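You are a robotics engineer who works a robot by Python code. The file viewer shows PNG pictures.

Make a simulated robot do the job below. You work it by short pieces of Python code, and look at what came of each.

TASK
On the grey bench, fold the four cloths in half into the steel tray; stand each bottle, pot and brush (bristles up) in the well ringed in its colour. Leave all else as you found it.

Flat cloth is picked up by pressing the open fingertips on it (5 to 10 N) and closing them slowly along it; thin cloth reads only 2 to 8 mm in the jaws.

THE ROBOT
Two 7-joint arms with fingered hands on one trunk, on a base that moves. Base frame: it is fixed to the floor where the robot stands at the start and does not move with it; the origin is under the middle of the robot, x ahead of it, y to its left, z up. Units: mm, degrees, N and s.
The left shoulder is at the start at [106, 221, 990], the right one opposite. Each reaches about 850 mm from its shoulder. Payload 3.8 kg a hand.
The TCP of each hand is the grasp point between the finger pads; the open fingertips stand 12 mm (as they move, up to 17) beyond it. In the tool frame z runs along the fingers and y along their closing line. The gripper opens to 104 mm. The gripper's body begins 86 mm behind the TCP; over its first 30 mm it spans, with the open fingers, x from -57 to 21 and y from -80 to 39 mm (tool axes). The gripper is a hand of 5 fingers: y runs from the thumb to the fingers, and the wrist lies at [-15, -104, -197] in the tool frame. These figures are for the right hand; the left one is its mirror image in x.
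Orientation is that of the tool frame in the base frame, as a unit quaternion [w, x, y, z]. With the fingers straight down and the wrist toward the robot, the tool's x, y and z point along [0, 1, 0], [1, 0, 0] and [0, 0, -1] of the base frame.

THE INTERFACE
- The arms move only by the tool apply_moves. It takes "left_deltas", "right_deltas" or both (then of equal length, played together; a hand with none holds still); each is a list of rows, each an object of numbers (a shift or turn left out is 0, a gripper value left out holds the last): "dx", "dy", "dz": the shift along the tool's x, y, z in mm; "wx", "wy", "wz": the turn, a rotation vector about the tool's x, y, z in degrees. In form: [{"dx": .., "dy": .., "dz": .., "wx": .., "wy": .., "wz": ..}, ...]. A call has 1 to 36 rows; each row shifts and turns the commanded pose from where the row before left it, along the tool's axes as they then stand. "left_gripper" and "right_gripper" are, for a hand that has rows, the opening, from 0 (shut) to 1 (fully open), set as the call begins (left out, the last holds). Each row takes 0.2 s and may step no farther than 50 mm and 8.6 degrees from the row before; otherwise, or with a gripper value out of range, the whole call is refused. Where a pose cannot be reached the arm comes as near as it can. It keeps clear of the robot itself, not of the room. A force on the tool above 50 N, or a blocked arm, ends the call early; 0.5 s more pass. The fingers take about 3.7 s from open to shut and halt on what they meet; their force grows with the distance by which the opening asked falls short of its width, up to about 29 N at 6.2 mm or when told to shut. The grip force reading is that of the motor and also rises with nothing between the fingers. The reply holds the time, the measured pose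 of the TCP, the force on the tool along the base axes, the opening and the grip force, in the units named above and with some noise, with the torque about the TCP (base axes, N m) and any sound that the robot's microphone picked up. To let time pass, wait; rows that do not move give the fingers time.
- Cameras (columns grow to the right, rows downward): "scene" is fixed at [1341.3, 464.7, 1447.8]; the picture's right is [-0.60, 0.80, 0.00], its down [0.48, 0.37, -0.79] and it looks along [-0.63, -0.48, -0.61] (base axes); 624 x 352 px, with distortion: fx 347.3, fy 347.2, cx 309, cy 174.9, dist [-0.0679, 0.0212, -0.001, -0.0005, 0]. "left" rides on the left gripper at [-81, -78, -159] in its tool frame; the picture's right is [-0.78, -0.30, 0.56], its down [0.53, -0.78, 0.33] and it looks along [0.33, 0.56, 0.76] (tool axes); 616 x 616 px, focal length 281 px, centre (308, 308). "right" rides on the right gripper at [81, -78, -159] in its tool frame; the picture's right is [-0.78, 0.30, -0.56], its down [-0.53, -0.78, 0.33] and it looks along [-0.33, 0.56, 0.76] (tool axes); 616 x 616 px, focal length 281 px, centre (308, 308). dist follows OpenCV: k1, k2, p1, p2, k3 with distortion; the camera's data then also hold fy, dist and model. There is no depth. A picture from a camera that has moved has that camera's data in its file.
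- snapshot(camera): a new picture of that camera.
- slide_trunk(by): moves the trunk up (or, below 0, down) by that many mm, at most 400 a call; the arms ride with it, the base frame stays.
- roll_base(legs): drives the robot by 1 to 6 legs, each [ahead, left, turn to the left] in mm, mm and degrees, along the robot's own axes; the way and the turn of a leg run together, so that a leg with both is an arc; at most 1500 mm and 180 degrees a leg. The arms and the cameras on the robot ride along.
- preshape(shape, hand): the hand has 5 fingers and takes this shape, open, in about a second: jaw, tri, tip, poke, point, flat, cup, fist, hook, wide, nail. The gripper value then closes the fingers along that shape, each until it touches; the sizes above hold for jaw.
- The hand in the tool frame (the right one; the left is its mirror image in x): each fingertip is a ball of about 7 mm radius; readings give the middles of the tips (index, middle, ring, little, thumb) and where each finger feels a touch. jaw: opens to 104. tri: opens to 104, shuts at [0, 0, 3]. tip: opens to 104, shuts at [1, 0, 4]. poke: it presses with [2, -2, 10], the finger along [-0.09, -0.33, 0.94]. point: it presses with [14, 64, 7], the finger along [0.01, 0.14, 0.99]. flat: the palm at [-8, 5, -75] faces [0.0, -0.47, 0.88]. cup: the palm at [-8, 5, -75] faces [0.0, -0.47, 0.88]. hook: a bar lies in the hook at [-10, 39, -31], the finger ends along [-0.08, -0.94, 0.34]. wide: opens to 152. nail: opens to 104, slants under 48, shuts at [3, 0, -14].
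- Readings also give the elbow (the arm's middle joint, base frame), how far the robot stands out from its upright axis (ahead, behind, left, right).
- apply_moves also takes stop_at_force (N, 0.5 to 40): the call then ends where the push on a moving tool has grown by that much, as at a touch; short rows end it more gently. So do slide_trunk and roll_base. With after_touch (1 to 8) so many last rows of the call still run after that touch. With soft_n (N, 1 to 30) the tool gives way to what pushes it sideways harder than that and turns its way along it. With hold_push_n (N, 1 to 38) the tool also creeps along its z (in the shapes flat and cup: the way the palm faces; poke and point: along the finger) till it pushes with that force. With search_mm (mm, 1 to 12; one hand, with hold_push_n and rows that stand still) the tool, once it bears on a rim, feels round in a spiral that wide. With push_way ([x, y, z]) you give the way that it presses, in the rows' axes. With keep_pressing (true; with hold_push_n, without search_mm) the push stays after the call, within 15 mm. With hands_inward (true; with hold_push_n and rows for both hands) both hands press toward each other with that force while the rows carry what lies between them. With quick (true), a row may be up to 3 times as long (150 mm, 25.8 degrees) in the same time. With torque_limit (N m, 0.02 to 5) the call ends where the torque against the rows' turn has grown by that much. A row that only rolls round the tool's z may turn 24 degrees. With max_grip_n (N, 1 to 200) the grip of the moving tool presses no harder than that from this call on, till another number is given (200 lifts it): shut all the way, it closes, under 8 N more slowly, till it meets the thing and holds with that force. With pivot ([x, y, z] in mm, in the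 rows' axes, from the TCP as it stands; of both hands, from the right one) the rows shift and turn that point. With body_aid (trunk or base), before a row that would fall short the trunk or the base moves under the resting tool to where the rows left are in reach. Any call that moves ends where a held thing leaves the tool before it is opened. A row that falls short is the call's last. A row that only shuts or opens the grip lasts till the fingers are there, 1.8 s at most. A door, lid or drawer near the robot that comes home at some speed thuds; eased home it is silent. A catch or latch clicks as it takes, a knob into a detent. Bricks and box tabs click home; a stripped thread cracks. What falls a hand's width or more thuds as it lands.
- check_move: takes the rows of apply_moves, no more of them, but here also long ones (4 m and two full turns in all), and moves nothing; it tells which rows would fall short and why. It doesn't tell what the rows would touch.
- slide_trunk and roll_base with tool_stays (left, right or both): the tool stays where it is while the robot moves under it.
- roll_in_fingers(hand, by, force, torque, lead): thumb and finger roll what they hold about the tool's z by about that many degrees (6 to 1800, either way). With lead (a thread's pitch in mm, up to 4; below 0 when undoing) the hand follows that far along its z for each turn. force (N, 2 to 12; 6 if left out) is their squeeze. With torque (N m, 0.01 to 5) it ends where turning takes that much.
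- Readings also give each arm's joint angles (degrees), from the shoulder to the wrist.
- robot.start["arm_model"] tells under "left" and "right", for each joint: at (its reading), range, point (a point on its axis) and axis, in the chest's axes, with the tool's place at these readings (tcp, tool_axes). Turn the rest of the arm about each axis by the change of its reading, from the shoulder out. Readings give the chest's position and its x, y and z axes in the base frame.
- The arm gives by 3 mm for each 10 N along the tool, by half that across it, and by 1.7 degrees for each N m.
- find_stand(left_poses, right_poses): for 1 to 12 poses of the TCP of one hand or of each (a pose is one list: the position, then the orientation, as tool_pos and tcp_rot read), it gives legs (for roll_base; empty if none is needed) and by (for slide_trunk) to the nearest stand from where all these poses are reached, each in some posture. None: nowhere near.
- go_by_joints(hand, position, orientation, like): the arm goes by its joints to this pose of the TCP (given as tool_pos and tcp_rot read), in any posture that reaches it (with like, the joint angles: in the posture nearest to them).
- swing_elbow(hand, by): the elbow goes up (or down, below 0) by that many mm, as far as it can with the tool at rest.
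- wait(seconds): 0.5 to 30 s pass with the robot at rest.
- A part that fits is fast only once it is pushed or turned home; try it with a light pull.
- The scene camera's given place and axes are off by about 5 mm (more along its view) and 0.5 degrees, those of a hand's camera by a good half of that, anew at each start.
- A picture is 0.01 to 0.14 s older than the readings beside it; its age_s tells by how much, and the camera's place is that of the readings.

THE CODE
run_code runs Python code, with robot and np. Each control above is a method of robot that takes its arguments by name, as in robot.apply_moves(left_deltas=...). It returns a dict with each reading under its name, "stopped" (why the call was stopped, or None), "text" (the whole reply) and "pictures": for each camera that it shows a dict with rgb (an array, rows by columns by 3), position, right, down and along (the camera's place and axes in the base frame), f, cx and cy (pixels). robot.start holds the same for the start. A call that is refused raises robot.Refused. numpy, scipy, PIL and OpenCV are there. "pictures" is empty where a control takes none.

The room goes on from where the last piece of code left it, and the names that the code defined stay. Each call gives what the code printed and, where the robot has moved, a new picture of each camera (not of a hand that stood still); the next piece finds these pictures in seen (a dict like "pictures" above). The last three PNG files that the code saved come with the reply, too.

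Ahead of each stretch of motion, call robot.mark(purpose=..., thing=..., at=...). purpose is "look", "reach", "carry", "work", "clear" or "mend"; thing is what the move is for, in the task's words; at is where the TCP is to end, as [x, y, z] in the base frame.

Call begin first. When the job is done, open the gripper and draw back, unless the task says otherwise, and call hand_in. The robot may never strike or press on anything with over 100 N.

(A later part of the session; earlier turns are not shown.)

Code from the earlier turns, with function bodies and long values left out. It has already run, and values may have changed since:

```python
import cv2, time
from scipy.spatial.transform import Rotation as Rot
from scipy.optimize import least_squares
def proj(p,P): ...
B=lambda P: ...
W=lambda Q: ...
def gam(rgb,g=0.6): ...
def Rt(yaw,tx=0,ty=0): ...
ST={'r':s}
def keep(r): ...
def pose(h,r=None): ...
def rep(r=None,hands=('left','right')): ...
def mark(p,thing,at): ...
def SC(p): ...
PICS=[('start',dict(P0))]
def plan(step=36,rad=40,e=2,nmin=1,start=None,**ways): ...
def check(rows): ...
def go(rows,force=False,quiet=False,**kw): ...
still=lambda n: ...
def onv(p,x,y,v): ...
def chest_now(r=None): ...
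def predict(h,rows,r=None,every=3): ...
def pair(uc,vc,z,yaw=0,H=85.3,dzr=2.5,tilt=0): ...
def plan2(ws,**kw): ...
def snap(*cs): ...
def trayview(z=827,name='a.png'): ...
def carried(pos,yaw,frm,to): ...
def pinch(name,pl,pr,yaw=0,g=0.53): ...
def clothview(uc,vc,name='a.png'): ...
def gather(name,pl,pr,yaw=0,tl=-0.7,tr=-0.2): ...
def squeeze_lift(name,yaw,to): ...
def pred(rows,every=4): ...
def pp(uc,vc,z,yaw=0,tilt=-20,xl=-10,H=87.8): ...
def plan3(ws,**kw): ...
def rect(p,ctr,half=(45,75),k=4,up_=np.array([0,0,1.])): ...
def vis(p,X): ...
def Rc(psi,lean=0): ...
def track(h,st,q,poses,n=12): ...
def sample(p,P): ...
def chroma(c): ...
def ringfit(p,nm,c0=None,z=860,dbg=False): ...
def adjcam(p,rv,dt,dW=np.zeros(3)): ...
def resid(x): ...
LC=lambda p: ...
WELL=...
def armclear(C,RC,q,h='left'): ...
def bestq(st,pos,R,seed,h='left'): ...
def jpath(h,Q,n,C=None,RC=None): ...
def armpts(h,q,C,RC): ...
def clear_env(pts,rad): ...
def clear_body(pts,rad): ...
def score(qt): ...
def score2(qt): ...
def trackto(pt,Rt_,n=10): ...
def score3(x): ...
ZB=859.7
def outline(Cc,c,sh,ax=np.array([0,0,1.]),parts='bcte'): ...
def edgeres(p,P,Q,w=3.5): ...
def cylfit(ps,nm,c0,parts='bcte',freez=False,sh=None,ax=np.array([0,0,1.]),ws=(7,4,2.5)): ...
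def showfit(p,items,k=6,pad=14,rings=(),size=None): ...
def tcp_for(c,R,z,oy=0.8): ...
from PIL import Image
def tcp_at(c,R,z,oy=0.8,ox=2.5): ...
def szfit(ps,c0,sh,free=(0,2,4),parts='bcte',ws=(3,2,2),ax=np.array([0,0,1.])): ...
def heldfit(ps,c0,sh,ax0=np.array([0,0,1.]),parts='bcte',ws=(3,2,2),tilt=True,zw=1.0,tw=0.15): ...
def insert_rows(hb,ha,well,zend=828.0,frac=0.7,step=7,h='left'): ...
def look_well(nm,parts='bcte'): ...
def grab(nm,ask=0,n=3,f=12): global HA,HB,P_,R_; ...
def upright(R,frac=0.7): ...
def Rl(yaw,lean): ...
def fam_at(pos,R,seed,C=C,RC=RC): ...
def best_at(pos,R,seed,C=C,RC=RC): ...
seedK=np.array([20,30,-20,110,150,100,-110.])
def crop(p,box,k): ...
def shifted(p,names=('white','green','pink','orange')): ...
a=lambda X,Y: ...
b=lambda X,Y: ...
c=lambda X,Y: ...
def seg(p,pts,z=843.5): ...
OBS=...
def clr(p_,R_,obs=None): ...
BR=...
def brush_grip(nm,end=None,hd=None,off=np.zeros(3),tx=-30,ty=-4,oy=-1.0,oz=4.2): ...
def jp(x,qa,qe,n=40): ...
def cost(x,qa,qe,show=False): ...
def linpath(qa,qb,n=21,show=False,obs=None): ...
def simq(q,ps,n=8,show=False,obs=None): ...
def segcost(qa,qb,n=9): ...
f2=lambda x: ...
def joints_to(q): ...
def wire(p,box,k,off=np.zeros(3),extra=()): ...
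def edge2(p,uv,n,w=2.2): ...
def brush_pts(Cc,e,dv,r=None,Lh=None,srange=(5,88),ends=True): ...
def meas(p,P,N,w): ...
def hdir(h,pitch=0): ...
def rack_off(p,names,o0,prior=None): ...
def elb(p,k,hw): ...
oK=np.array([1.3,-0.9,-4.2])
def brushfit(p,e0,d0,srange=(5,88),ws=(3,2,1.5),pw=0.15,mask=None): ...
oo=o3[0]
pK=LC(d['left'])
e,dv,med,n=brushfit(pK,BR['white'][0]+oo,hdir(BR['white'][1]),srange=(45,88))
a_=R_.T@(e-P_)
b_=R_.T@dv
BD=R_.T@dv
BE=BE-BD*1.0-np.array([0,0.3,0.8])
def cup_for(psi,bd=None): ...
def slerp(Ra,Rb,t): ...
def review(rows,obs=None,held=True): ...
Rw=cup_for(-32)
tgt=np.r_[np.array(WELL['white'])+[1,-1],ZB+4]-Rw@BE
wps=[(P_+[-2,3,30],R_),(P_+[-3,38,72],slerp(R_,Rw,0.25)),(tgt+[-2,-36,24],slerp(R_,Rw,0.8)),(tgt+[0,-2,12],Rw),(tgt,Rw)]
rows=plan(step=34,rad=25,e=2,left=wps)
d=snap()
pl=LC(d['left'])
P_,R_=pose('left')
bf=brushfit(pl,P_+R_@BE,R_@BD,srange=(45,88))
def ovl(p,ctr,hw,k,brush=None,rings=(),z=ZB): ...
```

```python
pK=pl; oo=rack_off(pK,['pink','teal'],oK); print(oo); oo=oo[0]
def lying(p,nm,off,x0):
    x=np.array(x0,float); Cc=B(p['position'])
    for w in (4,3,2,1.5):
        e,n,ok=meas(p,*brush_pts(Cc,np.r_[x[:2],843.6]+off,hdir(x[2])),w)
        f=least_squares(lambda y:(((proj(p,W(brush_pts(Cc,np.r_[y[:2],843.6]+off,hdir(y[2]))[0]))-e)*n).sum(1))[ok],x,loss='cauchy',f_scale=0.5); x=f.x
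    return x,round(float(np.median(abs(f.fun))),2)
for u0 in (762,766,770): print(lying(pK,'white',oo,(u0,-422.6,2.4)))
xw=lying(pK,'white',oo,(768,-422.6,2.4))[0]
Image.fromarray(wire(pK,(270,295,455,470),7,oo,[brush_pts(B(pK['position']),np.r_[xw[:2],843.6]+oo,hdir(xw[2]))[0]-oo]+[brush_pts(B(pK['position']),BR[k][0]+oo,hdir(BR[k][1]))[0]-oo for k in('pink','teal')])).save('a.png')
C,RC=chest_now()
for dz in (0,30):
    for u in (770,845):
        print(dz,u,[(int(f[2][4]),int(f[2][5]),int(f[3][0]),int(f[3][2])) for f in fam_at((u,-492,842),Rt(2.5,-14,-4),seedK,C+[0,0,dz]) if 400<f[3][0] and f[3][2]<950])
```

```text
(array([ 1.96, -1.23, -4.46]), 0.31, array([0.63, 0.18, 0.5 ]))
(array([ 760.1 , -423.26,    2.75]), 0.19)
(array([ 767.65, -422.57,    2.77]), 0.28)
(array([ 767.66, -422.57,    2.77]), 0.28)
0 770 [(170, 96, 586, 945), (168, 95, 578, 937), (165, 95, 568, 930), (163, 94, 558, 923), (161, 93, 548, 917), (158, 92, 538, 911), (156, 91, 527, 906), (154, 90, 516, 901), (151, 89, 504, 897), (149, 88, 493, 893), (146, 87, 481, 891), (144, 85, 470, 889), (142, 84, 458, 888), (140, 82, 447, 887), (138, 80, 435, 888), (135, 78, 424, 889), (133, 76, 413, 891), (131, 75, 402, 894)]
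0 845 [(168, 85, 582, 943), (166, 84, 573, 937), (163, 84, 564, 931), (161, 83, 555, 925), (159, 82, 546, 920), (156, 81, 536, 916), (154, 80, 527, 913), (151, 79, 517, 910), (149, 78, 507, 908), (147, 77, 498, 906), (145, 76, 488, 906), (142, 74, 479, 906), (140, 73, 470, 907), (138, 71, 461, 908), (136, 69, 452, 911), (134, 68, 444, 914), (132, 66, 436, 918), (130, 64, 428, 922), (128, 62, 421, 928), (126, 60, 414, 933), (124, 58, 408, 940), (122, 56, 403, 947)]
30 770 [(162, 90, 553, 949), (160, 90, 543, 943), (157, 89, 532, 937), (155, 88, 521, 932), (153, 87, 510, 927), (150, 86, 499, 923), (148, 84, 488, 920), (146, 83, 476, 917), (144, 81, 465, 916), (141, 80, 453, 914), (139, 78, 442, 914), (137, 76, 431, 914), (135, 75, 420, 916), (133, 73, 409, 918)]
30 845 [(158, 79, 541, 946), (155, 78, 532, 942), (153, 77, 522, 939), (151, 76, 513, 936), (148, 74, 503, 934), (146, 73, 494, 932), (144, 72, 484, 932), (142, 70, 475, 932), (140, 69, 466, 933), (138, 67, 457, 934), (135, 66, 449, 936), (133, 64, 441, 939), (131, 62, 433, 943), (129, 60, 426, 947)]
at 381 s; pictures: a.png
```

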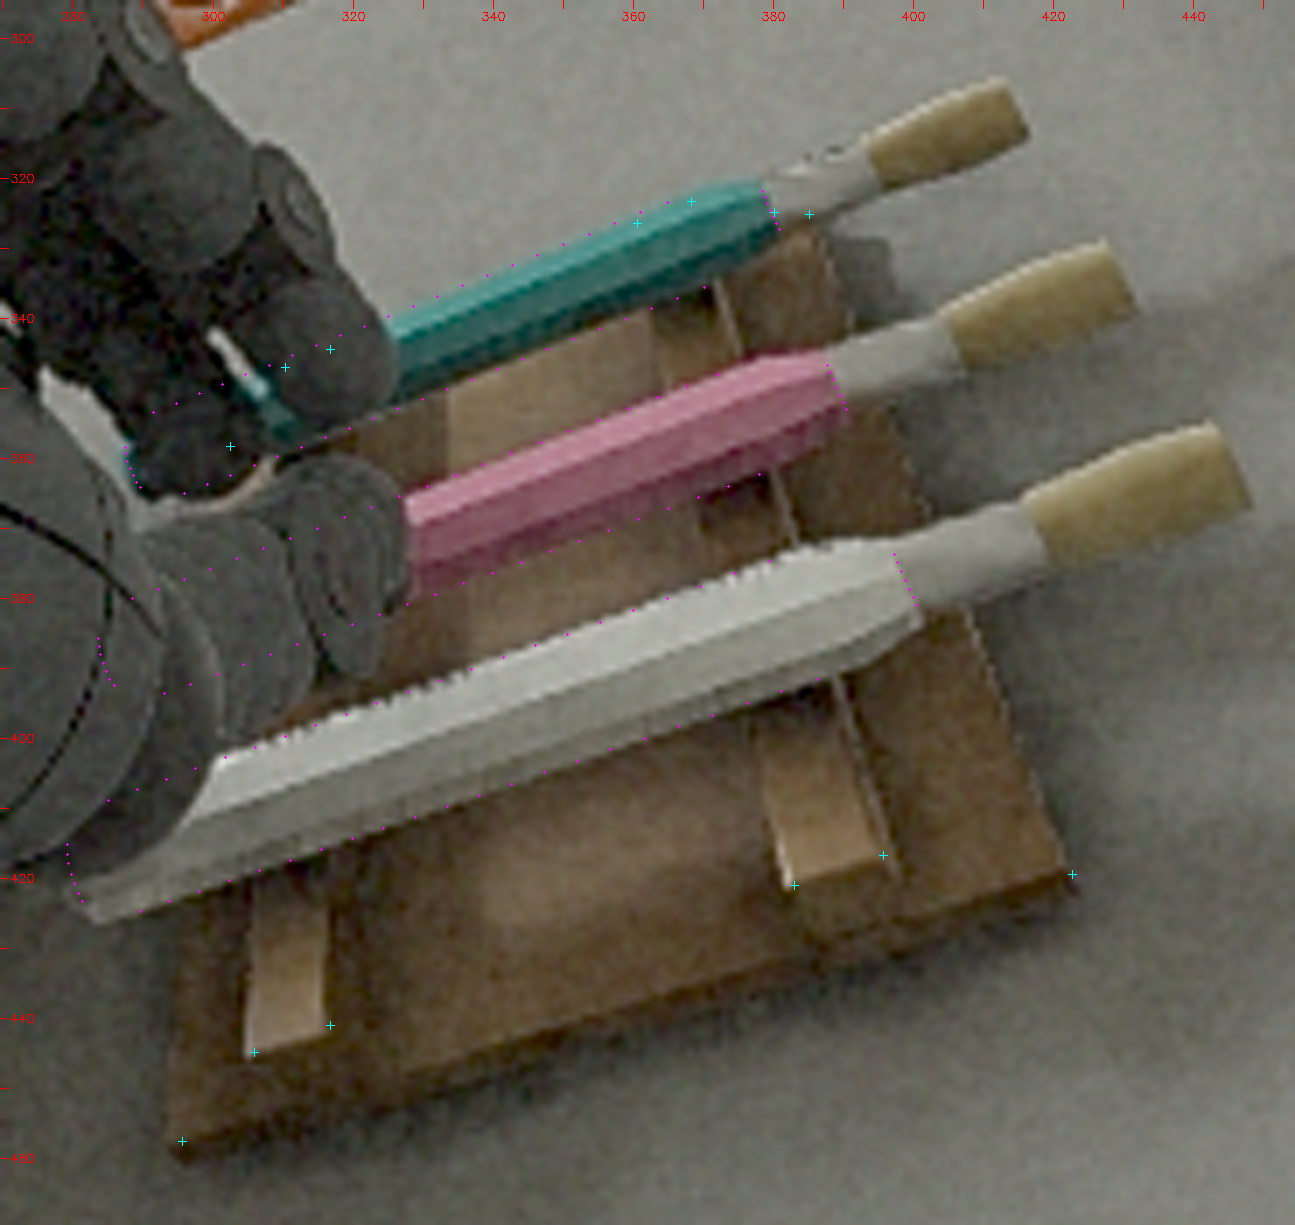

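```python
BR['white']=(np.array([767.65,-422.6,843.6]),2.77)
oK=np.array([1.8,-1.1,-4.3]); gk,Rk,L=brush_grip('white',BR['white'][0]+oK,off=oK,tx=-12,oy=0.0,oz=2.5)
mark('mend','white brush',gk)
r=keep(robot.slide_trunk(by=30,tool_stays='left')); rep()
```

```text
t 382.6 stopped None stand [ 189.  -238.6  -50.9] chest [ 188.22 -233.26 1198.6 ]
  left [ 762.9  -477.27  888.1 ] yaw 8.5 z [0.532, -0.14, -0.835] F [-0.36 -0.06  0.6 ] T [0.042, 0.028, -0.004] gap 3.8 gf 0.2
    q [ 19  24 -28 106 140  88 -96] el [ 522.5  -127.38  936.  ] tips [[-6.3, 8.9, 3.3], [10.5, 8.4, 4.5], [26.7, 9.6, 0.0], [41.8, 11.1, -12.3], [0.1, -8.9, 2.1]]
  right [ 368.38 -370.79 1016.  ] yaw -19.9 z [0.362, 0.798, 0.481] F [1.77 1.51 0.2 ] T [0.051, 0.134, -0.052] gap 17.1 gf 0.0
    q [-24  24 -25 128 120 -46   9] el [-113.43 -386.57  946.  ] tips [[5.9, 15.8, 3.9], [-11.1, 15.6, 4.2], [-27.9, 16.0, 0.3], [-43.0, 20.1, -12.0], [-0.2, -16.9, 3.5]]
   stops so far 2, the hardest at 75 N
at 383 s; pictures: scene, right, left
```

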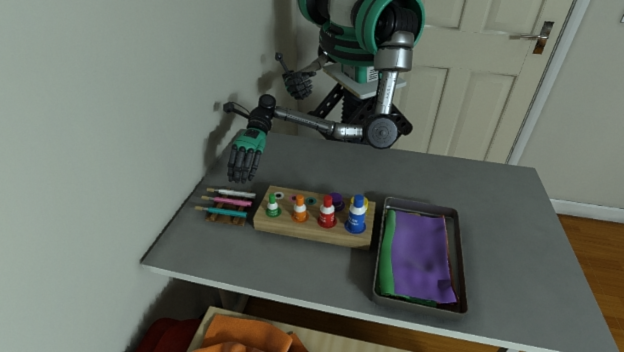

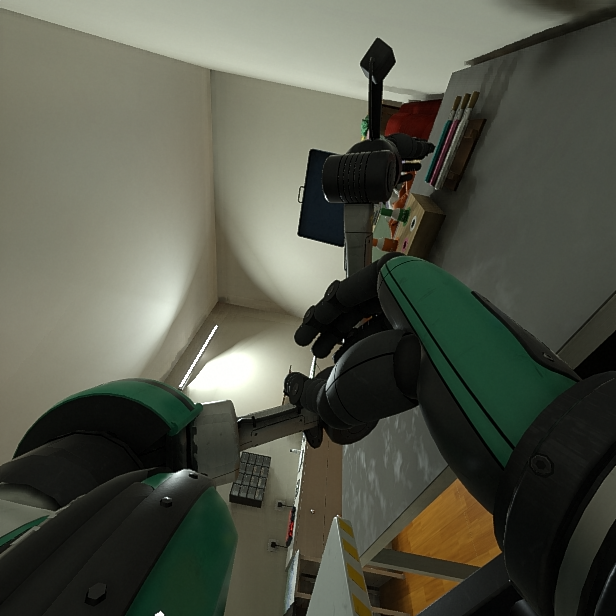

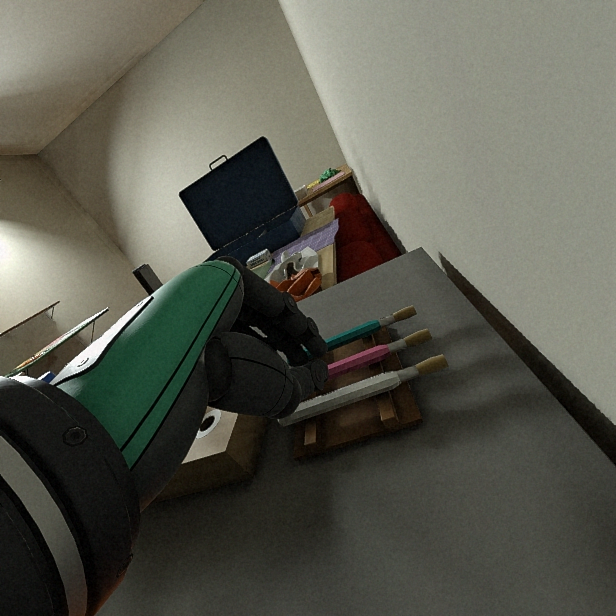

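```python
C,RC=chest_now(); hov=gk-Rk[:,2]*21
rows=plan(step=22,rad=12,e=2,left=[(gk-Rk[:,2]*34+[0,3,0],slerp(pose('left')[1],Rk,0.8)),(hov,Rk)]); review(rows,held=False)
r=go(rows,left_gripper=22/104)
def hover_check(nm,names,o0):
    d=snap('left'); p=LC(d['left']); o=rack_off(p,names,o0,prior=o0); P0,R0=pose('left'); e=BR[nm][0]+o[0]; dv=hdir(BR[nm][1]); a_=R0.T@(e-P0); b_=R0.T@dv
    print(o,'axis at tool x=-6,0,11,28:',[np.round((a_+b_*(x-a_[0])/b_[0])[1:],1).tolist() for x in (-6,0,11,28)])
    Image.fromarray(wire(p,(250,270,430,440),7,o[0],[brush_pts(B(p['position']),BR[k][0]+o[0],hdir(BR[k][1]))[0]-o[0] for k in names])).save('a.png'); return o[0],p
o2,pK=hover_check('white',['white','pink','teal'],oK)
```

```text
[ 763. -478.  887.] [ 19  23 -28 106 142  88 -97] el 936.0 wall 34 bench 43 block 51 obs 74 
[ 763. -480.  885.] [ 20  23 -27 105 145  89 -99] el 937.0 wall 31 bench 42 block 51 obs 74 
[ 764. -483.  882.] [  21   22  -25  105  149   90 -102] el 938.0 wall 27 bench 40 block 51 obs 74 
[ 765. -485.  878.] [  23   21  -24  103  153   91 -105] el 940.0 wall 23 bench 38 block 51 obs 75 
[ 765. -488.  874.] [  24   20  -23  102  156   92 -108] el 942.0 wall 18 bench 35 block 51 obs 76 
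[ 767. -491.  866.] [  26   20  -22  100  159   92 -110] el 943.0 wall 15 bench 29 block 51 obs 77 
[ 768. -492.  862.] [  26   20  -21   98  160   92 -110] el 944.0 wall 13 bench 25 block 50 obs 77 
t 384.2 stopped None stand [ 189.  -238.5  -50.9] chest [ 188.27 -233.16 1198.6 ]
  left [ 768.03 -491.97  863.  ] yaw 2.9 z [0.211, -0.063, -0.975] F [-0.45 -0.02  0.2 ] T [-0.036, 0.006, -0.006] gap 22.0 gf 0.1
    q [  24   12  -15   99  153   89 -117] el [ 500.23 -182.06  931.  ] tips [[-5.7, 17.6, 3.9], [10.9, 17.8, 3.5], [26.7, 19.2, -0.6], [41.8, 22.1, -12.1], [0.0, -18.6, 3.1]]
   left joints allow a turn about the tool's z of [30.0, -240.0]
   stops so far 2, the hardest at 75 N
(array([ 3.02, -1.3 , -4.49]), 0.38, array([0.5 , 0.19, 0.59])) axis at tool x=-6,0,11,28: [[0.8, 25.1], [0.8, 24.7], [0.8, 23.9], [0.9, 22.6]]
at 384 s; pictures: scene, left, a.png
```

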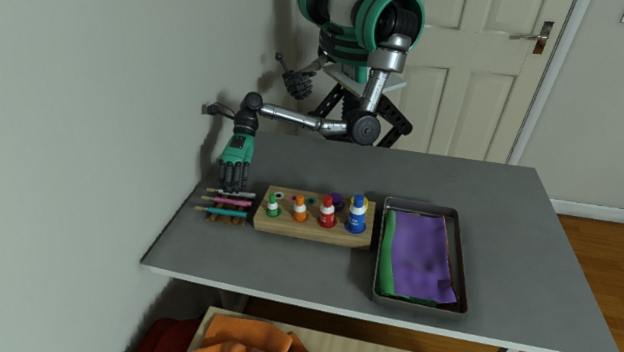

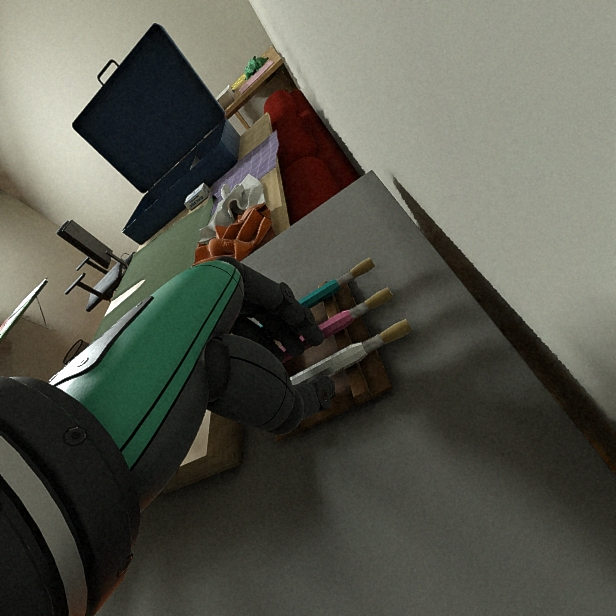

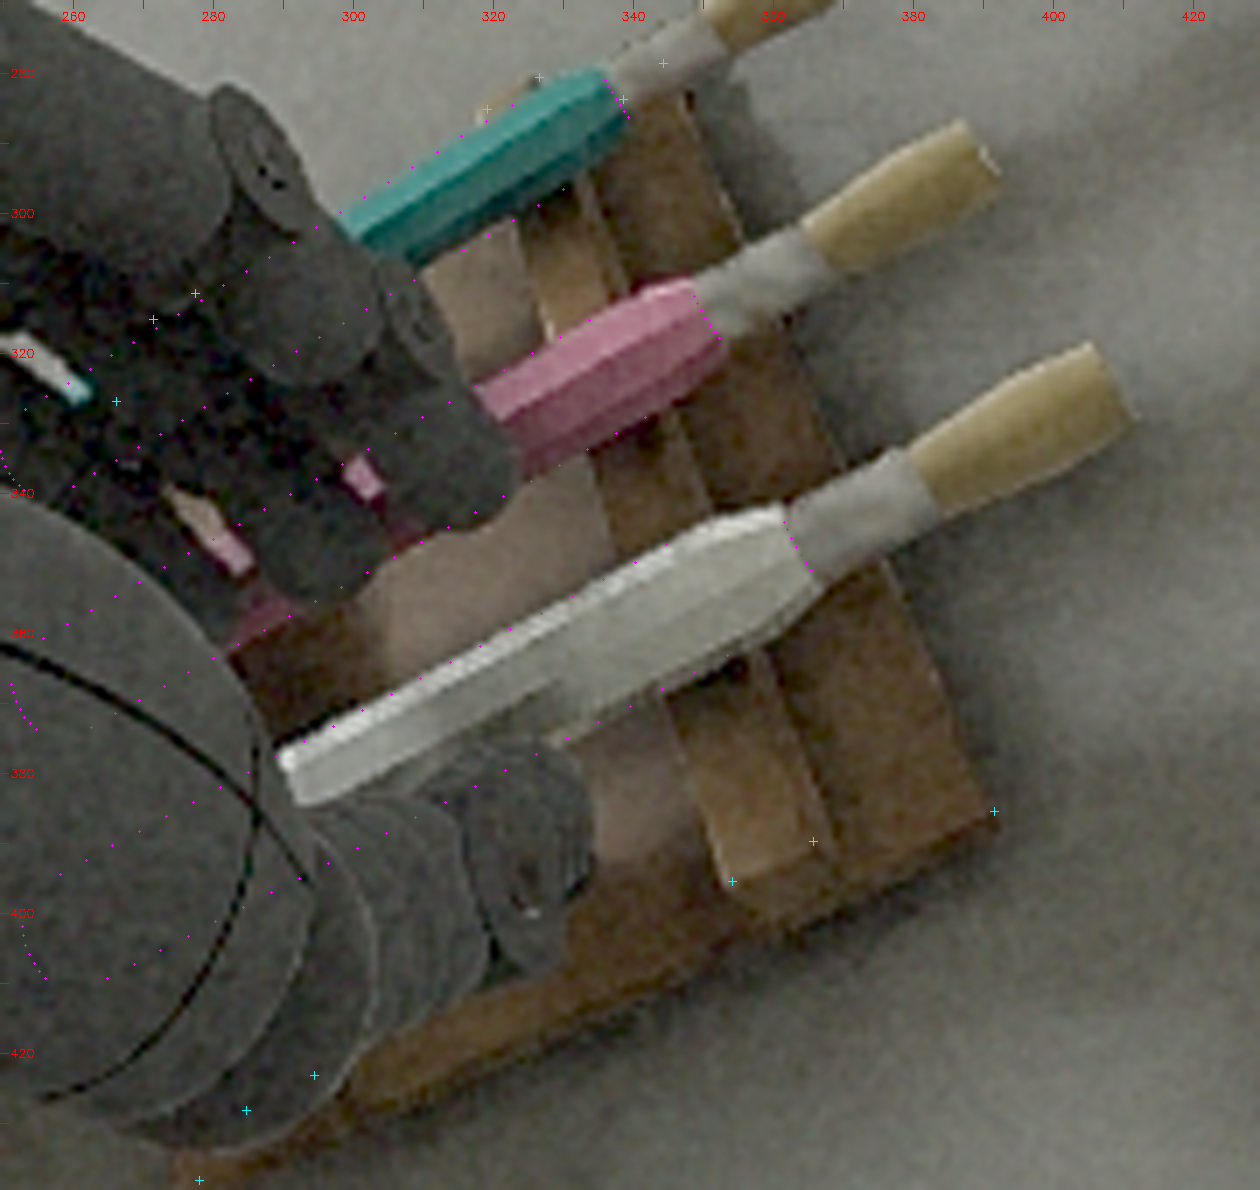

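```python
def brush_close(nm):
    global BE,BD,P_,R_
    r=keep(robot.apply_moves(left_deltas=still(3),left_gripper=3/104,max_grip_n=9)); rep(hands=['left'])
    d=snap('left'); p=LC(d['left']); P_,R_=pose('left')
    e,dv,med,n=brushfit(p,BR[nm][0]+o2,hdir(BR[nm][1]),srange=(45,88)); a_=R_.T@(e-P_); b_=R_.T@dv
    print(e,np.round(dv,3).tolist(),med,n,'axis at tool x=-6,0,11,28:',[np.round((a_+b_*(x-a_[0])/b_[0])[1:],1).tolist() for x in (-6,0,11,28)])
    BE=a_-b_*0.7; BD=b_
    Image.fromarray(wire(p,(250,270,430,440),7,o2,[brush_pts(B(p['position']),e,dv)[0]-o2])).save('a.png')
r=go({'left_deltas':[{'dx':0.8,'dz':7},{'dz':7},{'dz':5},{'dz':3.6}]},stop_at_force=3)
if not r['stopped']: brush_close('white')
```

```text
t 386.0 stopped stopped in row 4 (left hand): the force on the tool changed by as much as was asked; the commanded pose now lies on the row's line, as far along as the tool got stand [ 189.  -238.6  -50.9] chest [ 188.04 -233.17 1198.5 ]
  left [ 772.74 -492.22  842.3 ] yaw 3.0 z [0.213, -0.062, -0.975] F [-0.7  -0.34  1.2 ] T [-0.019, 0.017, -0.015] gap 23.2 gf 0.0
    q [  23   12  -15   96  153   86 -115] el [ 498.46 -179.17  929.9 ] tips [[-6.1, 18.0, 3.9], [10.9, 17.8, 3.5], [26.7, 19.2, -0.6], [41.8, 22.1, -12.1], [0.0, -18.6, 3.1]]
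   left_touch [None, None, None, None, [-4.2, -22.0, 13.0]]
   left joints allow a turn about the tool's z of [20.0, -240.0]
   stops so far 2, the hardest at 75 N
   stopped in row 4 (left hand) the force on the tool changed by as much as was asked; the commanded pose now lies on the row's line, as far along as the tool got
at 386 s; pictures: scene, left
```

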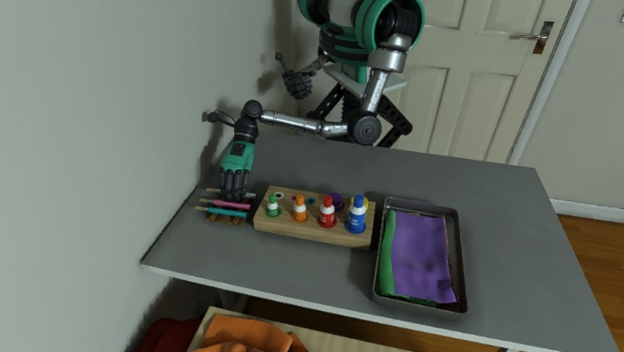

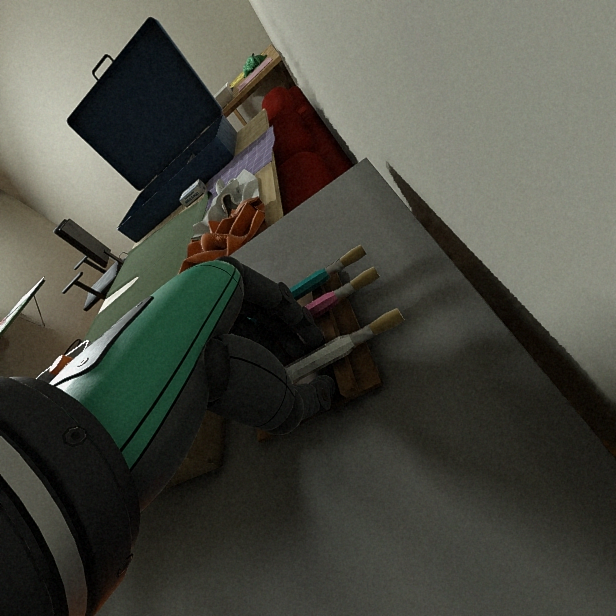

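```python
brush_close('white')
pK=PICS[-1][1]['left']; pK=LC(pK)
print('teal',lying(pK,'teal',o2,(841.3,-419.3,2.4)),[lying(pK,'pink',o2,(u0,-421.3,2.4)) for u0 in (801,807,813)])
```

```text
t 387.6 stopped None stand [ 189.  -238.6  -50.9] chest [ 188.22 -233.26 1198.6 ]
  left [ 773.09 -492.16  842.1 ] yaw 3.0 z [0.213, -0.062, -0.975] F [-0.51  0.34  0.6 ] T [-0.021, 0.043, -0.03] gap 9.6 gf 8.9
    q [  23   12  -15   96  152   86 -115] el [ 498.46 -179.17  929.9 ] tips [[-6.2, 10.1, 4.7], [11.4, 9.6, 2.9], [28.3, 8.9, 0.4], [43.3, 6.0, -12.5], [-1.0, -11.6, 2.0]]
   left_mean force [-0.62, -0.21, 0.8]
   left_touch [[-6.7, 6.3, 2.0], [10.6, 3.6, 0.3], [26.6, 2.1, -1.0], None, [-1.4, -6.6, -0.5]]
   right_mean force [1.18, 2.17, 0.19]
   left joints allow a turn about the tool's z of [20.0, -240.0]
   stops so far 2, the hardest at 75 N
[ 768.49 -424.78  835.1 ] [0.091, -0.993, 0.068] 0.34 41 axis at tool x=-6,0,11,28: [[1.4, 2.8], [1.1, 2.7], [0.5, 2.5], [-0.4, 2.3]]
teal (array([ 842.66, -419.53,    2.25]), 0.52) [(array([ 801.25, -417.24,    2.12]), 0.49), (array([ 809.11, -422.  ,    0.27]), 0.73), (array([ 812.  , -421.2 ,    2.59]), 0.23)]
at 388 s; pictures: scene, left, a.png
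```

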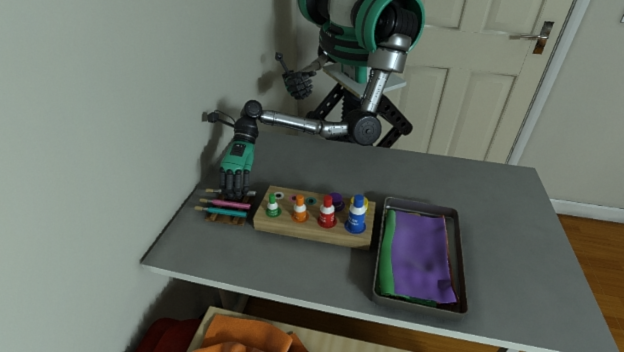

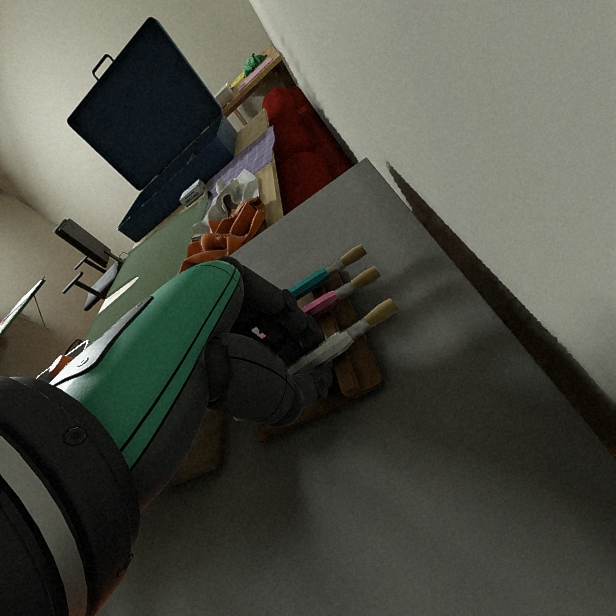

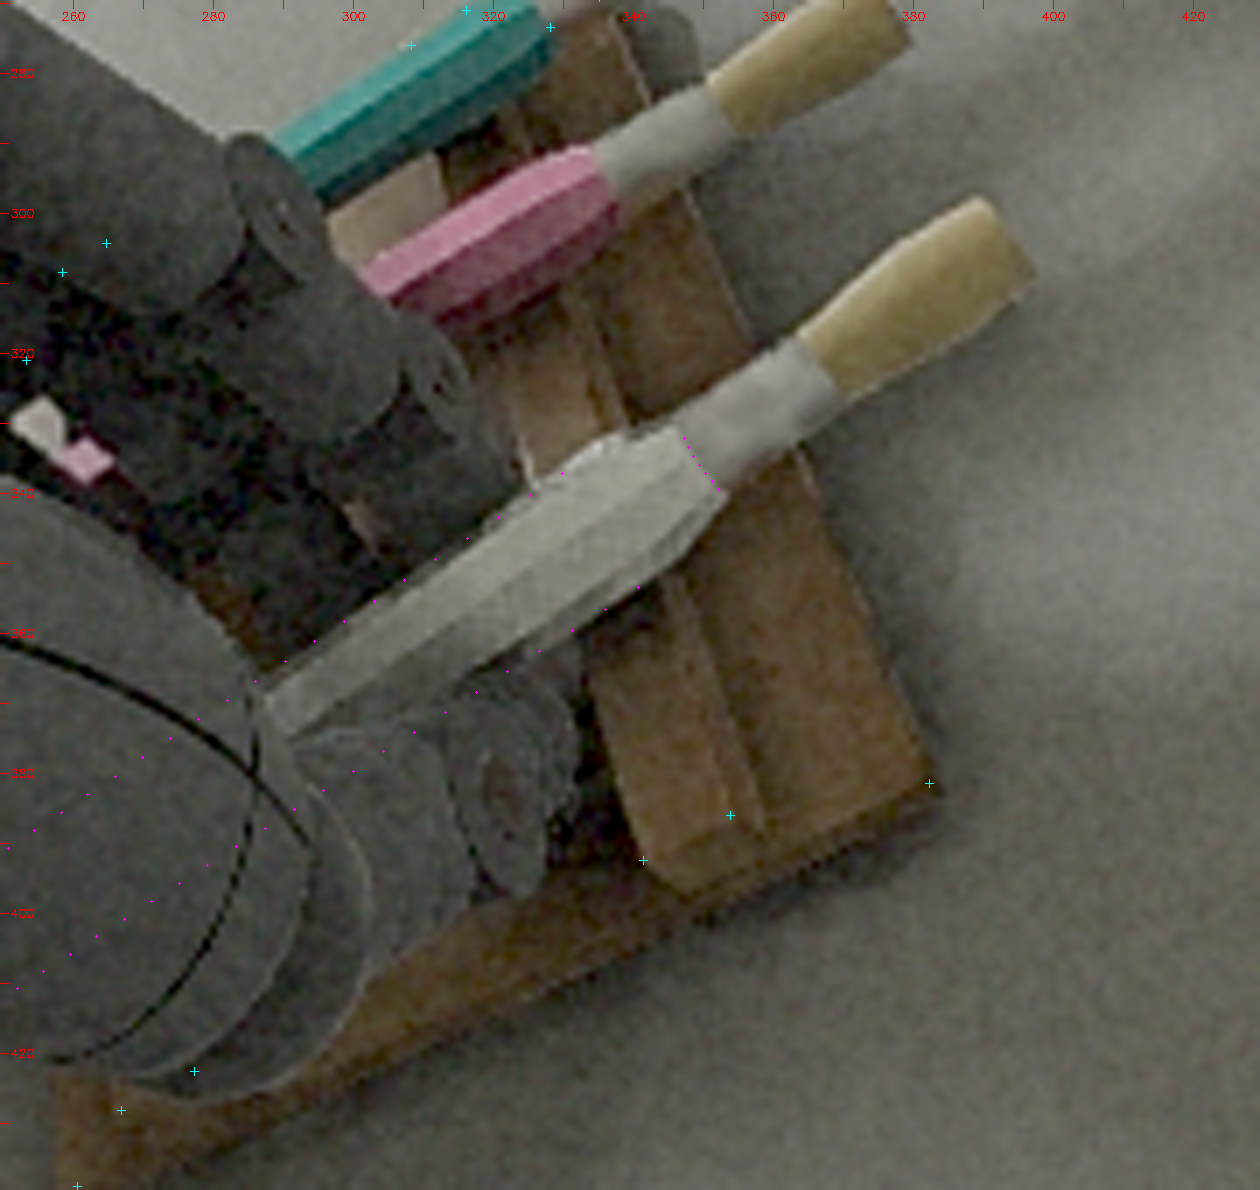

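```python
def touches(r=None):
    r=r or ST['r']; return np.array([t for t in r.get('left_touch',[]) if t is not None],float)
def heldbrush(p,be,bd,T,ws=(3,2,1.5),pw=0.1):
    """handle end and direction in the tool frame from the picture's edges and the touch points"""
    P0,R0=pose('left'); Cc=B(p['position']); a1=np.cross(bd,[0,0,1.]); a1/=np.linalg.norm(a1); a2=np.cross(bd,a1); m0=be+bd*70; x=np.zeros(5)
    def un(y):
        dv=bd+np.radians(y[3])*a1+np.radians(y[4])*a2; dv/=np.linalg.norm(dv); return m0+y[:3]-dv*70,dv
    def pts(y):
        e,dv=un(y); Pn,Nn=brush_pts(Cc,P0+R0@(e+dv*0.7),R0@dv,srange=(50,88)); Pn,Nn=Pn[:-7],Nn[:-7]
        s_=np.linspace(104,113,6); A=P0+R0@e+s_[:,None]*(R0@dv); vw=A-Cc; sd=np.cross(R0@dv,vw); sd/=np.linalg.norm(sd,axis=1)[:,None]
        return np.vstack([Pn,A+sd*4.4,A-sd*4.4]),np.vstack([Nn,sd,-sd])
    for w in ws:
        e_,n,ok=meas(p,*pts(x),w)
        def rs_(y):
            e,dv=un(y); dd=T-e; dd-=(dd@dv)[:,None]*dv
            return np.r_[(((proj(p,W(pts(y)[0]))-e_)*n).sum(1))[ok],np.repeat((np.abs(dd[:,1])-5.9)*0.5,3),np.repeat(dd[:,2]*0.2,2),np.repeat(y[:3]*pw,2),np.repeat(y[3:]*pw,2)]
        f=least_squares(rs_,x,loss='cauchy',f_scale=0.6); x=f.x
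    e,dv=un(x); print('end',np.round(e,1),'dir',np.round(dv,3).tolist(),'med %.2f'%np.median(abs(f.fun[:ok.sum()])),'axis',[np.round((e+dv*(t-e[0])/dv[0])[1:],1).tolist() for t in (-6,0,11,28)]); return e,dv
T=touches(); bd0=np.array([-1,0.1,0.07]); bd0/=np.linalg.norm(bd0); be0=np.array([0,-0.8,0.5])-bd0*69.5
BE,BD=heldbrush(pK,be0,bd0,T)
P_,R_=pose('left'); print('end now',P_+R_@BE,np.round(R_@BD,3).tolist())
Image.fromarray(ovl(pK,P_,70,8,(P_+R_@BE,R_@BD))).save('a.png')
Rw=cup_for(-32); tgt=np.r_[np.array(WELL['white'])+[1,-0.5],ZB+4]-Rw@BE
wps=[(P_+[-2,3,32],R_),(P_+[-6,38,74],slerp(R_,Rw,0.25)),(tgt+[-2,-36,24],slerp(R_,Rw,0.8)),(tgt+[0,-2,12],Rw),(tgt,Rw)]
rows=plan(step=34,rad=25,e=2,left=wps); print(tgt,check(rows)); review(rows)
```

```text
end [68.  -8.3 -6.2] dir [-0.99, 0.112, 0.082] med 0.36 axis [[0.1, -0.1], [-0.6, -0.6], [-1.8, -1.5], [-3.8, -2.9]]
end now [ 761.17 -424.44  841.57] [0.163, -0.986, 0.014]
[ 773.62 -357.    932.45] every row is in reach
[ 772. -491.  853.] [  23   12  -14   97  153   87 -116] el 931.0 wall 13 bench 16 block 48 obs 75 end [ 760. -423.  852.] brush-obs 82
[ 771. -488.  872.] [  24   12  -14  100  153   90 -118] el 932.0 wall 16 bench 35 block 51 obs 73 end [ 759. -421.  871.] brush-obs 81
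[ 770. -480.  886.] [  20   13  -13  105  152   88 -113] el 926.0 wall 36 bench 48 block 48 obs 64 end [ 756. -413.  878.] brush-obs 78
[ 769. -470.  897.] [  16   14  -12  110  150   85 -109] el 920.0 wall 56 bench 59 block 46 obs 56 end [ 753. -405.  882.] brush-obs 75
[ 768. -460.  909.] [  12   14  -10  114  148   83 -104] el 916.0 wall 76 bench 69 block 48 obs 52 end [ 751. -397.  887.] brush-obs 74
[ 767. -452.  917.] [  8  14  -9 118 145  79 -98] el 913.0 wall 94 bench 78 block 50 obs 50 end [ 749. -392.  889.] brush-obs 72
[ 768. -444.  923.] [  5  14  -9 120 141  75 -91] el 910.0 wall 111 bench 83 block 51 obs 48 end [ 750. -388.  888.] brush-obs 70
[ 768. -436.  928.] [  1  13  -8 121 137  72 -84] el 909.0 wall 127 bench 88 block 52 obs 45 end [ 750. -384.  887.] brush-obs 69
[ 769. -429.  933.] [ -1  13  -7 122 133  68 -77] el 908.0 wall 143 bench 91 block 52 obs 42 end [ 751. -381.  886.] brush-obs 67
[ 770. -421.  938.] [ -4  12  -7 122 127  65 -68] el 908.0 wall 158 bench 92 block 53 obs 40 end [ 753. -379.  886.] brush-obs 64
[ 770. -414.  943.] [ -6  11  -6 122 122  62 -60] el 908.0 wall 168 bench 93 block 54 obs 38 end [ 755. -377.  887.] brush-obs 62
[ 771. -406.  948.] [ -8  10  -6 121 116  60 -50] el 908.0 wall 175 bench 94 block 55 obs 37 end [ 757. -376.  888.] brush-obs 59
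[ 771. -398.  953.] [ -9   9  -6 120 110  59 -41] el 908.0 wall 181 bench 90 block 56 obs 35 end [ 760. -374.  889.] brush-obs 56
[ 772. -389.  955.] [-10   9  -6 118 104  59 -31] el 908.0 wall 189 bench 82 block 55 obs 33 end [ 763. -372.  889.] brush-obs 52
[ 773. -378.  951.] [-11   8  -6 116  98  60 -20] el 909.0 wall 199 bench 68 block 45 obs 28 end [ 766. -367.  883.] brush-obs 47
[ 773. -366.  947.] [-11   8  -6 113  93  62  -9] el 909.0 wall 210 bench 50 block 32 obs 26 end [ 770. -362.  878.] brush-obs 43
[ 774. -359.  942.] [-11   8  -6 110  90  64  -2] el 909.0 wall 217 bench 37 block 23 obs 25 end [ 773. -359.  874.] brush-obs 40
[ 774. -357.  932.] [-11   9  -6 109  89  64   0] el 909.0 wall 219 bench 27 block 13 obs 26 end [ 773. -357.  864.] brush-obs 40
at 388 s; pictures: scene, a.png
```

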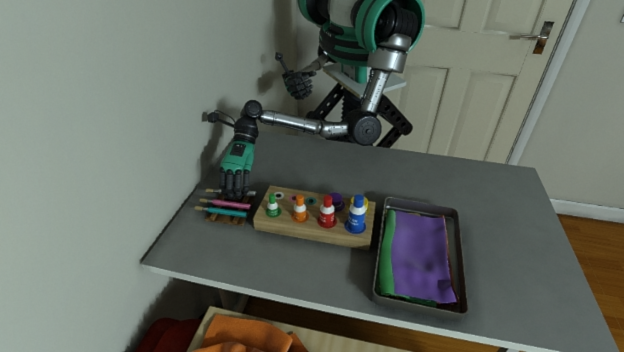

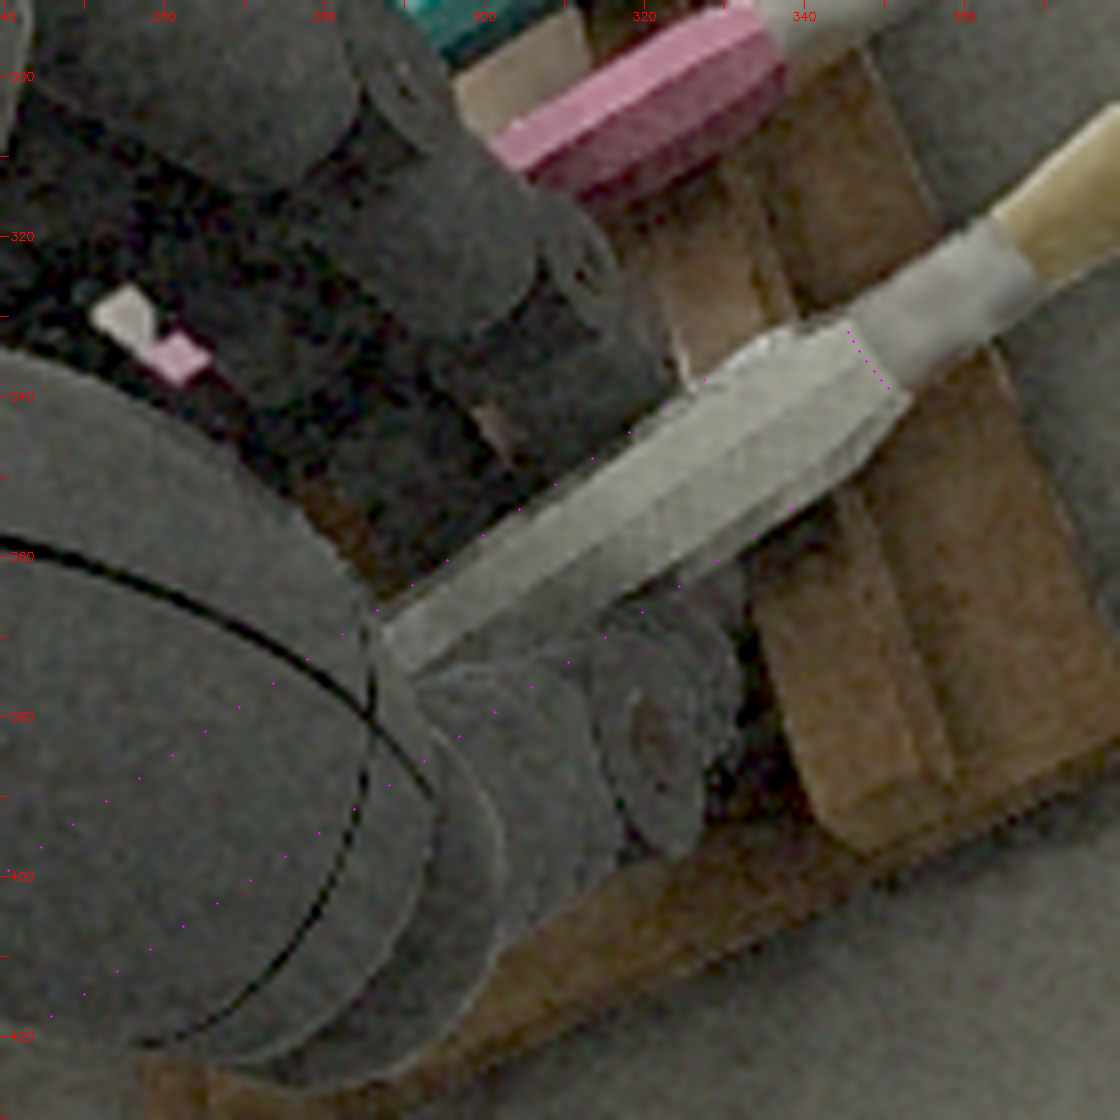

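```python
mark('carry','white brush',tgt-[0,0,18])
r=go(rows)
d=snap(); pl=LC(d['left']); P_,R_=pose('left')
if not r['stopped']:
    for k in WELL:
        f=ringfit(pl,k,z=858)
        if f is not None: print(k,f[0]-WELL[k],f[1:])
    BE,BD=heldbrush(pl,BE,BD,touches()); print('end',P_+R_@BE,np.round(R_@BD,3).tolist())
Image.fromarray(ovl(pl,P_+[0,0,-15],130,4,(P_+R_@BE,R_@BD),[WELL[k] for k in ('white','pink','teal')])).save('a.png')
Image.fromarray(np.hstack([ovl(d['right'],P_+[-120,0,-40],70,5),ovl(SC(d['scene']),P_+[0,0,-30],35,10)])).save('b.png')
```

```text
t 391.7 stopped None stand [ 189.  -238.6  -50.9] chest [ 188.09 -233.31 1198.7 ]
  left [ 773.25 -357.38  932.7 ] yaw 57.6 z [0.837, -0.542, 0.081] F [-0.36 -0.06 -0.2 ] T [-0.032, -0.008, -0.006] gap 8.4 gf 9.3
    q [-11  12  -8 109  91  66   0] el [395.39 -49.42 912.  ] tips [[-6.2, 10.1, 4.7], [11.4, 9.6, 2.9], [27.8, 6.8, 0.5], [43.3, 6.0, -12.5], [-0.7, -11.3, 3.2]]
   left_touch [[-7.1, 5.8, 2.3], [10.3, 3.6, 0.8], [27.8, 1.6, -1.4], None, [-0.2, -6.8, 0.4]]
   left joints allow a turn about the tool's z of [360.0, -80.0]
   stops so far 2, the hardest at 75 N
purple [ 0.89 -1.36] (np.float64(26.1391312875295), 0.6527777777777778, 0.3027603758681792)
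yellow [4.75 6.44] (np.float64(27.776888424443413), 0.2916666666666667, 0.7695406336769983)
end [68.  -8.9 -4.7] dir [-0.991, 0.114, 0.065] med 0.57 axis [[-0.4, 0.2], [-1.1, -0.2], [-2.3, -0.9], [-4.3, -2.0]]
end [ 773.32 -358.95  863.93] [-0.012, 0.012, 1.0]
at 392 s; pictures: scene, left, a.png, b.png
```

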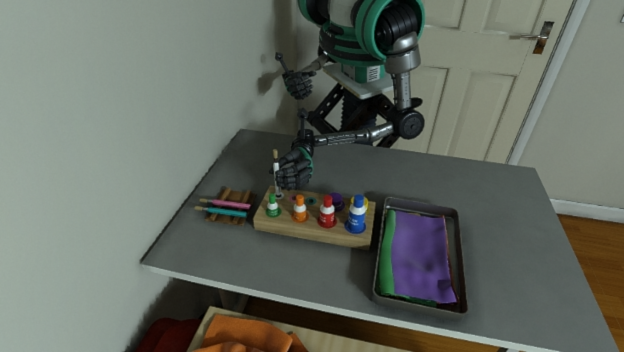

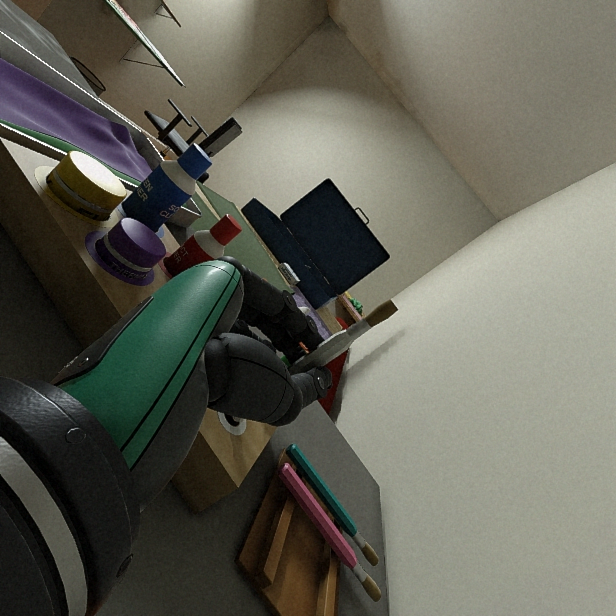

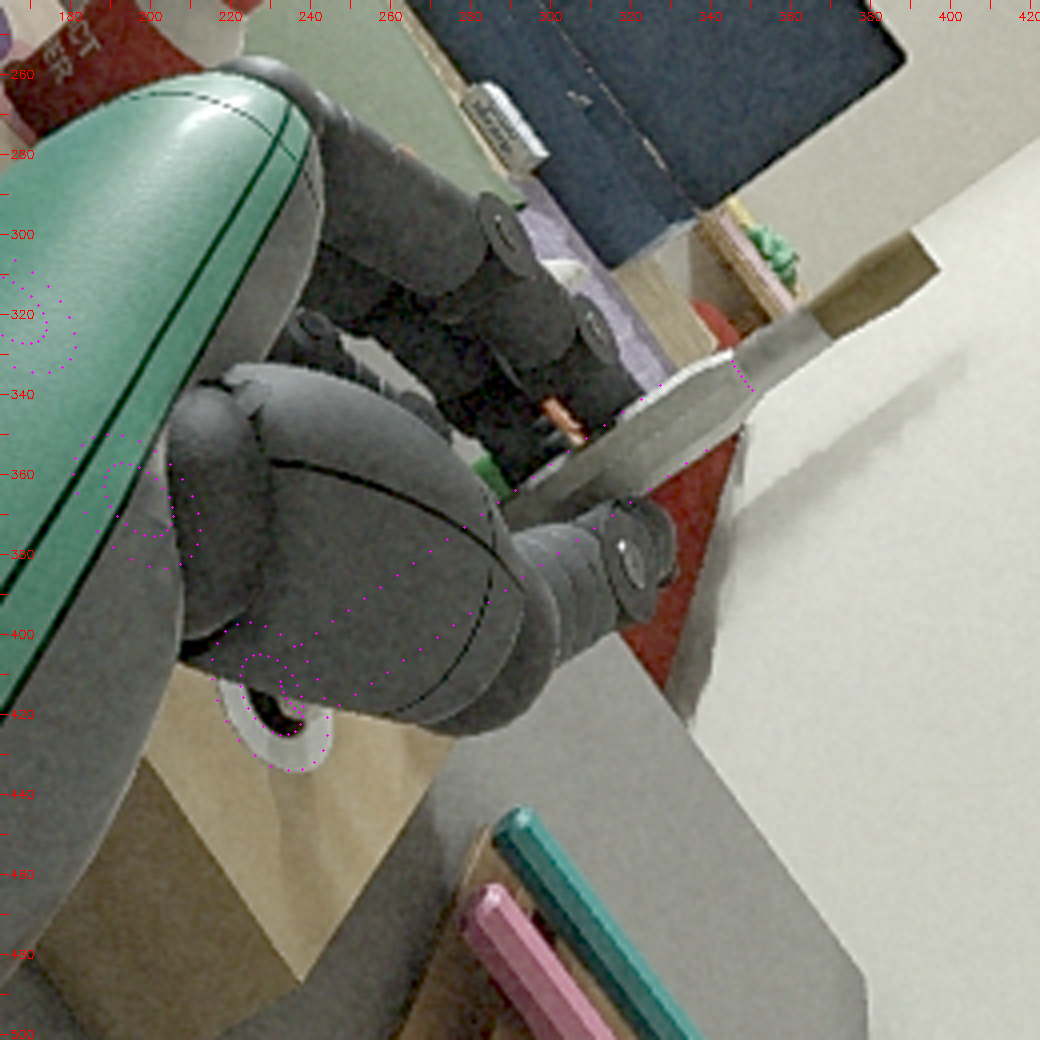

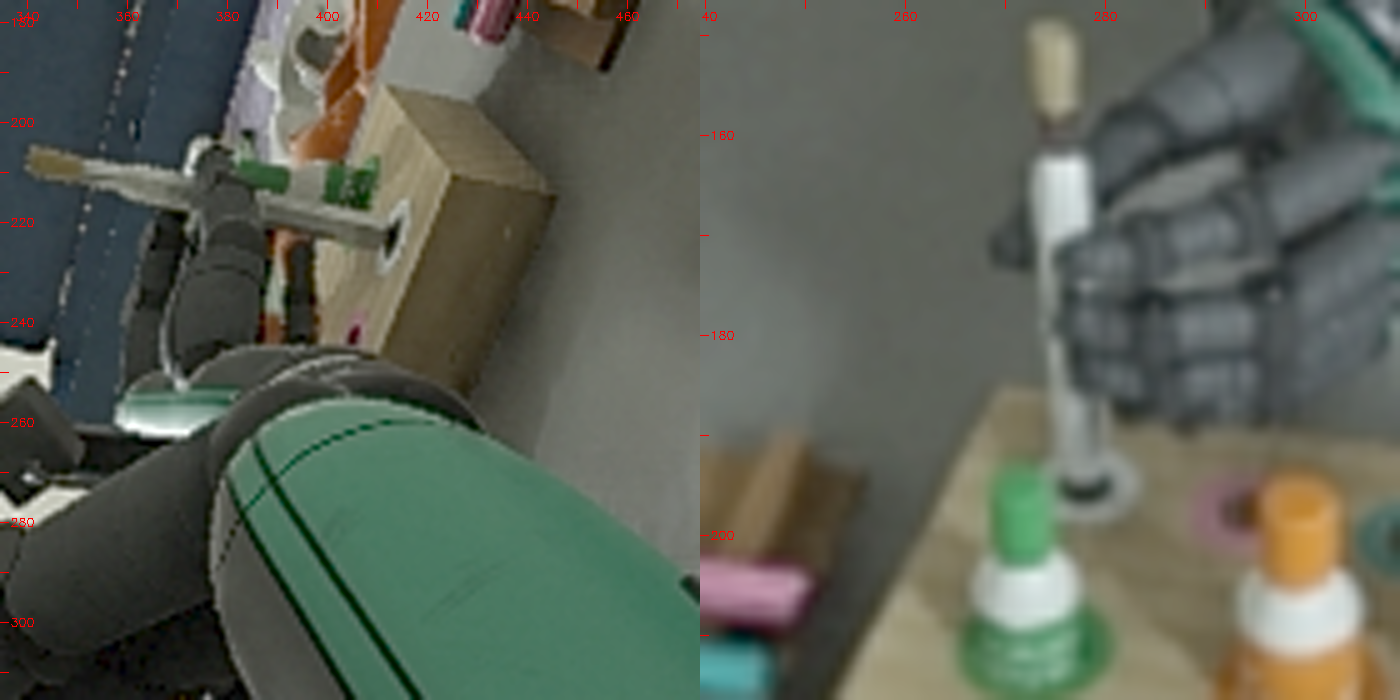

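```python
def avgsnap(n=6):
    ds=[snap() for _ in range(n)]; out={}
    for c in ds[0]:
        q=dict(ds[0][c]); q['rgb']=np.mean([x[c]['rgb'].astype(float) for x in ds],0).round().astype(np.uint8)
        for k in('position','right','down','along'): q[k]=np.mean([np.array(x[c][k],float) for x in ds],0)
        out[c]=q
    del PICS[-n+1:]; return out
d=avgsnap(); pl=LC(d['left']); pr=d['right']; ps=SC(d['scene']); print(B(pr['position']),B(ps['position']))
def zoom(p,X,hw,k,marks=()):
    uv=proj(p,W(X))[0]; x0,y0=int(uv[0]-hw),int(uv[1]-hw); im=np.ascontiguousarray(cv2.resize(gam(p['rgb'],0.6)[y0:y0+2*hw,x0:x0+2*hw],None,fx=k,fy=k,interpolation=cv2.INTER_LANCZOS4))
    for Xs,col in marks:
        for u_,v_ in (proj(p,W(Xs))-[x0,y0]+0.5)*k: cv2.circle(im,(int(u_),int(v_)),1,col,-1)
    return im,(x0,y0,k)
def circ(c,rad,z=None,n=30):
    an=np.linspace(0,2*np.pi,n); return np.c_[c[0]+rad*np.cos(an),c[1]+rad*np.sin(an),np.full(n,c[2] if z is None else z)]
def three(e,wc,pl,pr,ps):
    ims=[];bx=[]
    for p,hw,k in ((pl,25,12),(pr,15,20),(ps,15,20)):
        im,b_=zoom(p,wc+[0,0,6],hw,k,[(circ(wc,7.8),(0,255,255)),(circ(wc,14.3),(0,255,255)),(circ(e+[0,0,1.3],6.45),(255,0,255)),(circ(e,5.2),(255,0,255))] if p is pl else ()); ims.append(im); bx.append(b_)
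    Image.fromarray(np.hstack(ims)).save('a.png'); return bx
wc=np.r_[np.array(WELL['white'])+[1.0,-0.5],858]; bx=three(P_+R_@BE,wc,pl,pr,ps); print(bx)
Image.fromarray(cv2.resize(gam(pr['rgb'],0.6)[120:460,250:560],None,fx=3.5,fy=3.5,interpolation=cv2.INTER_CUBIC)).save('b.png')
```

```text
[ 233.45 -511.22 1021.8 ] [1413.59 -126.9  1449.28]
[(210, 387, 12), (394, 208, 20), (261, 178, 20)]
at 392 s; pictures: a.png, b.png
```

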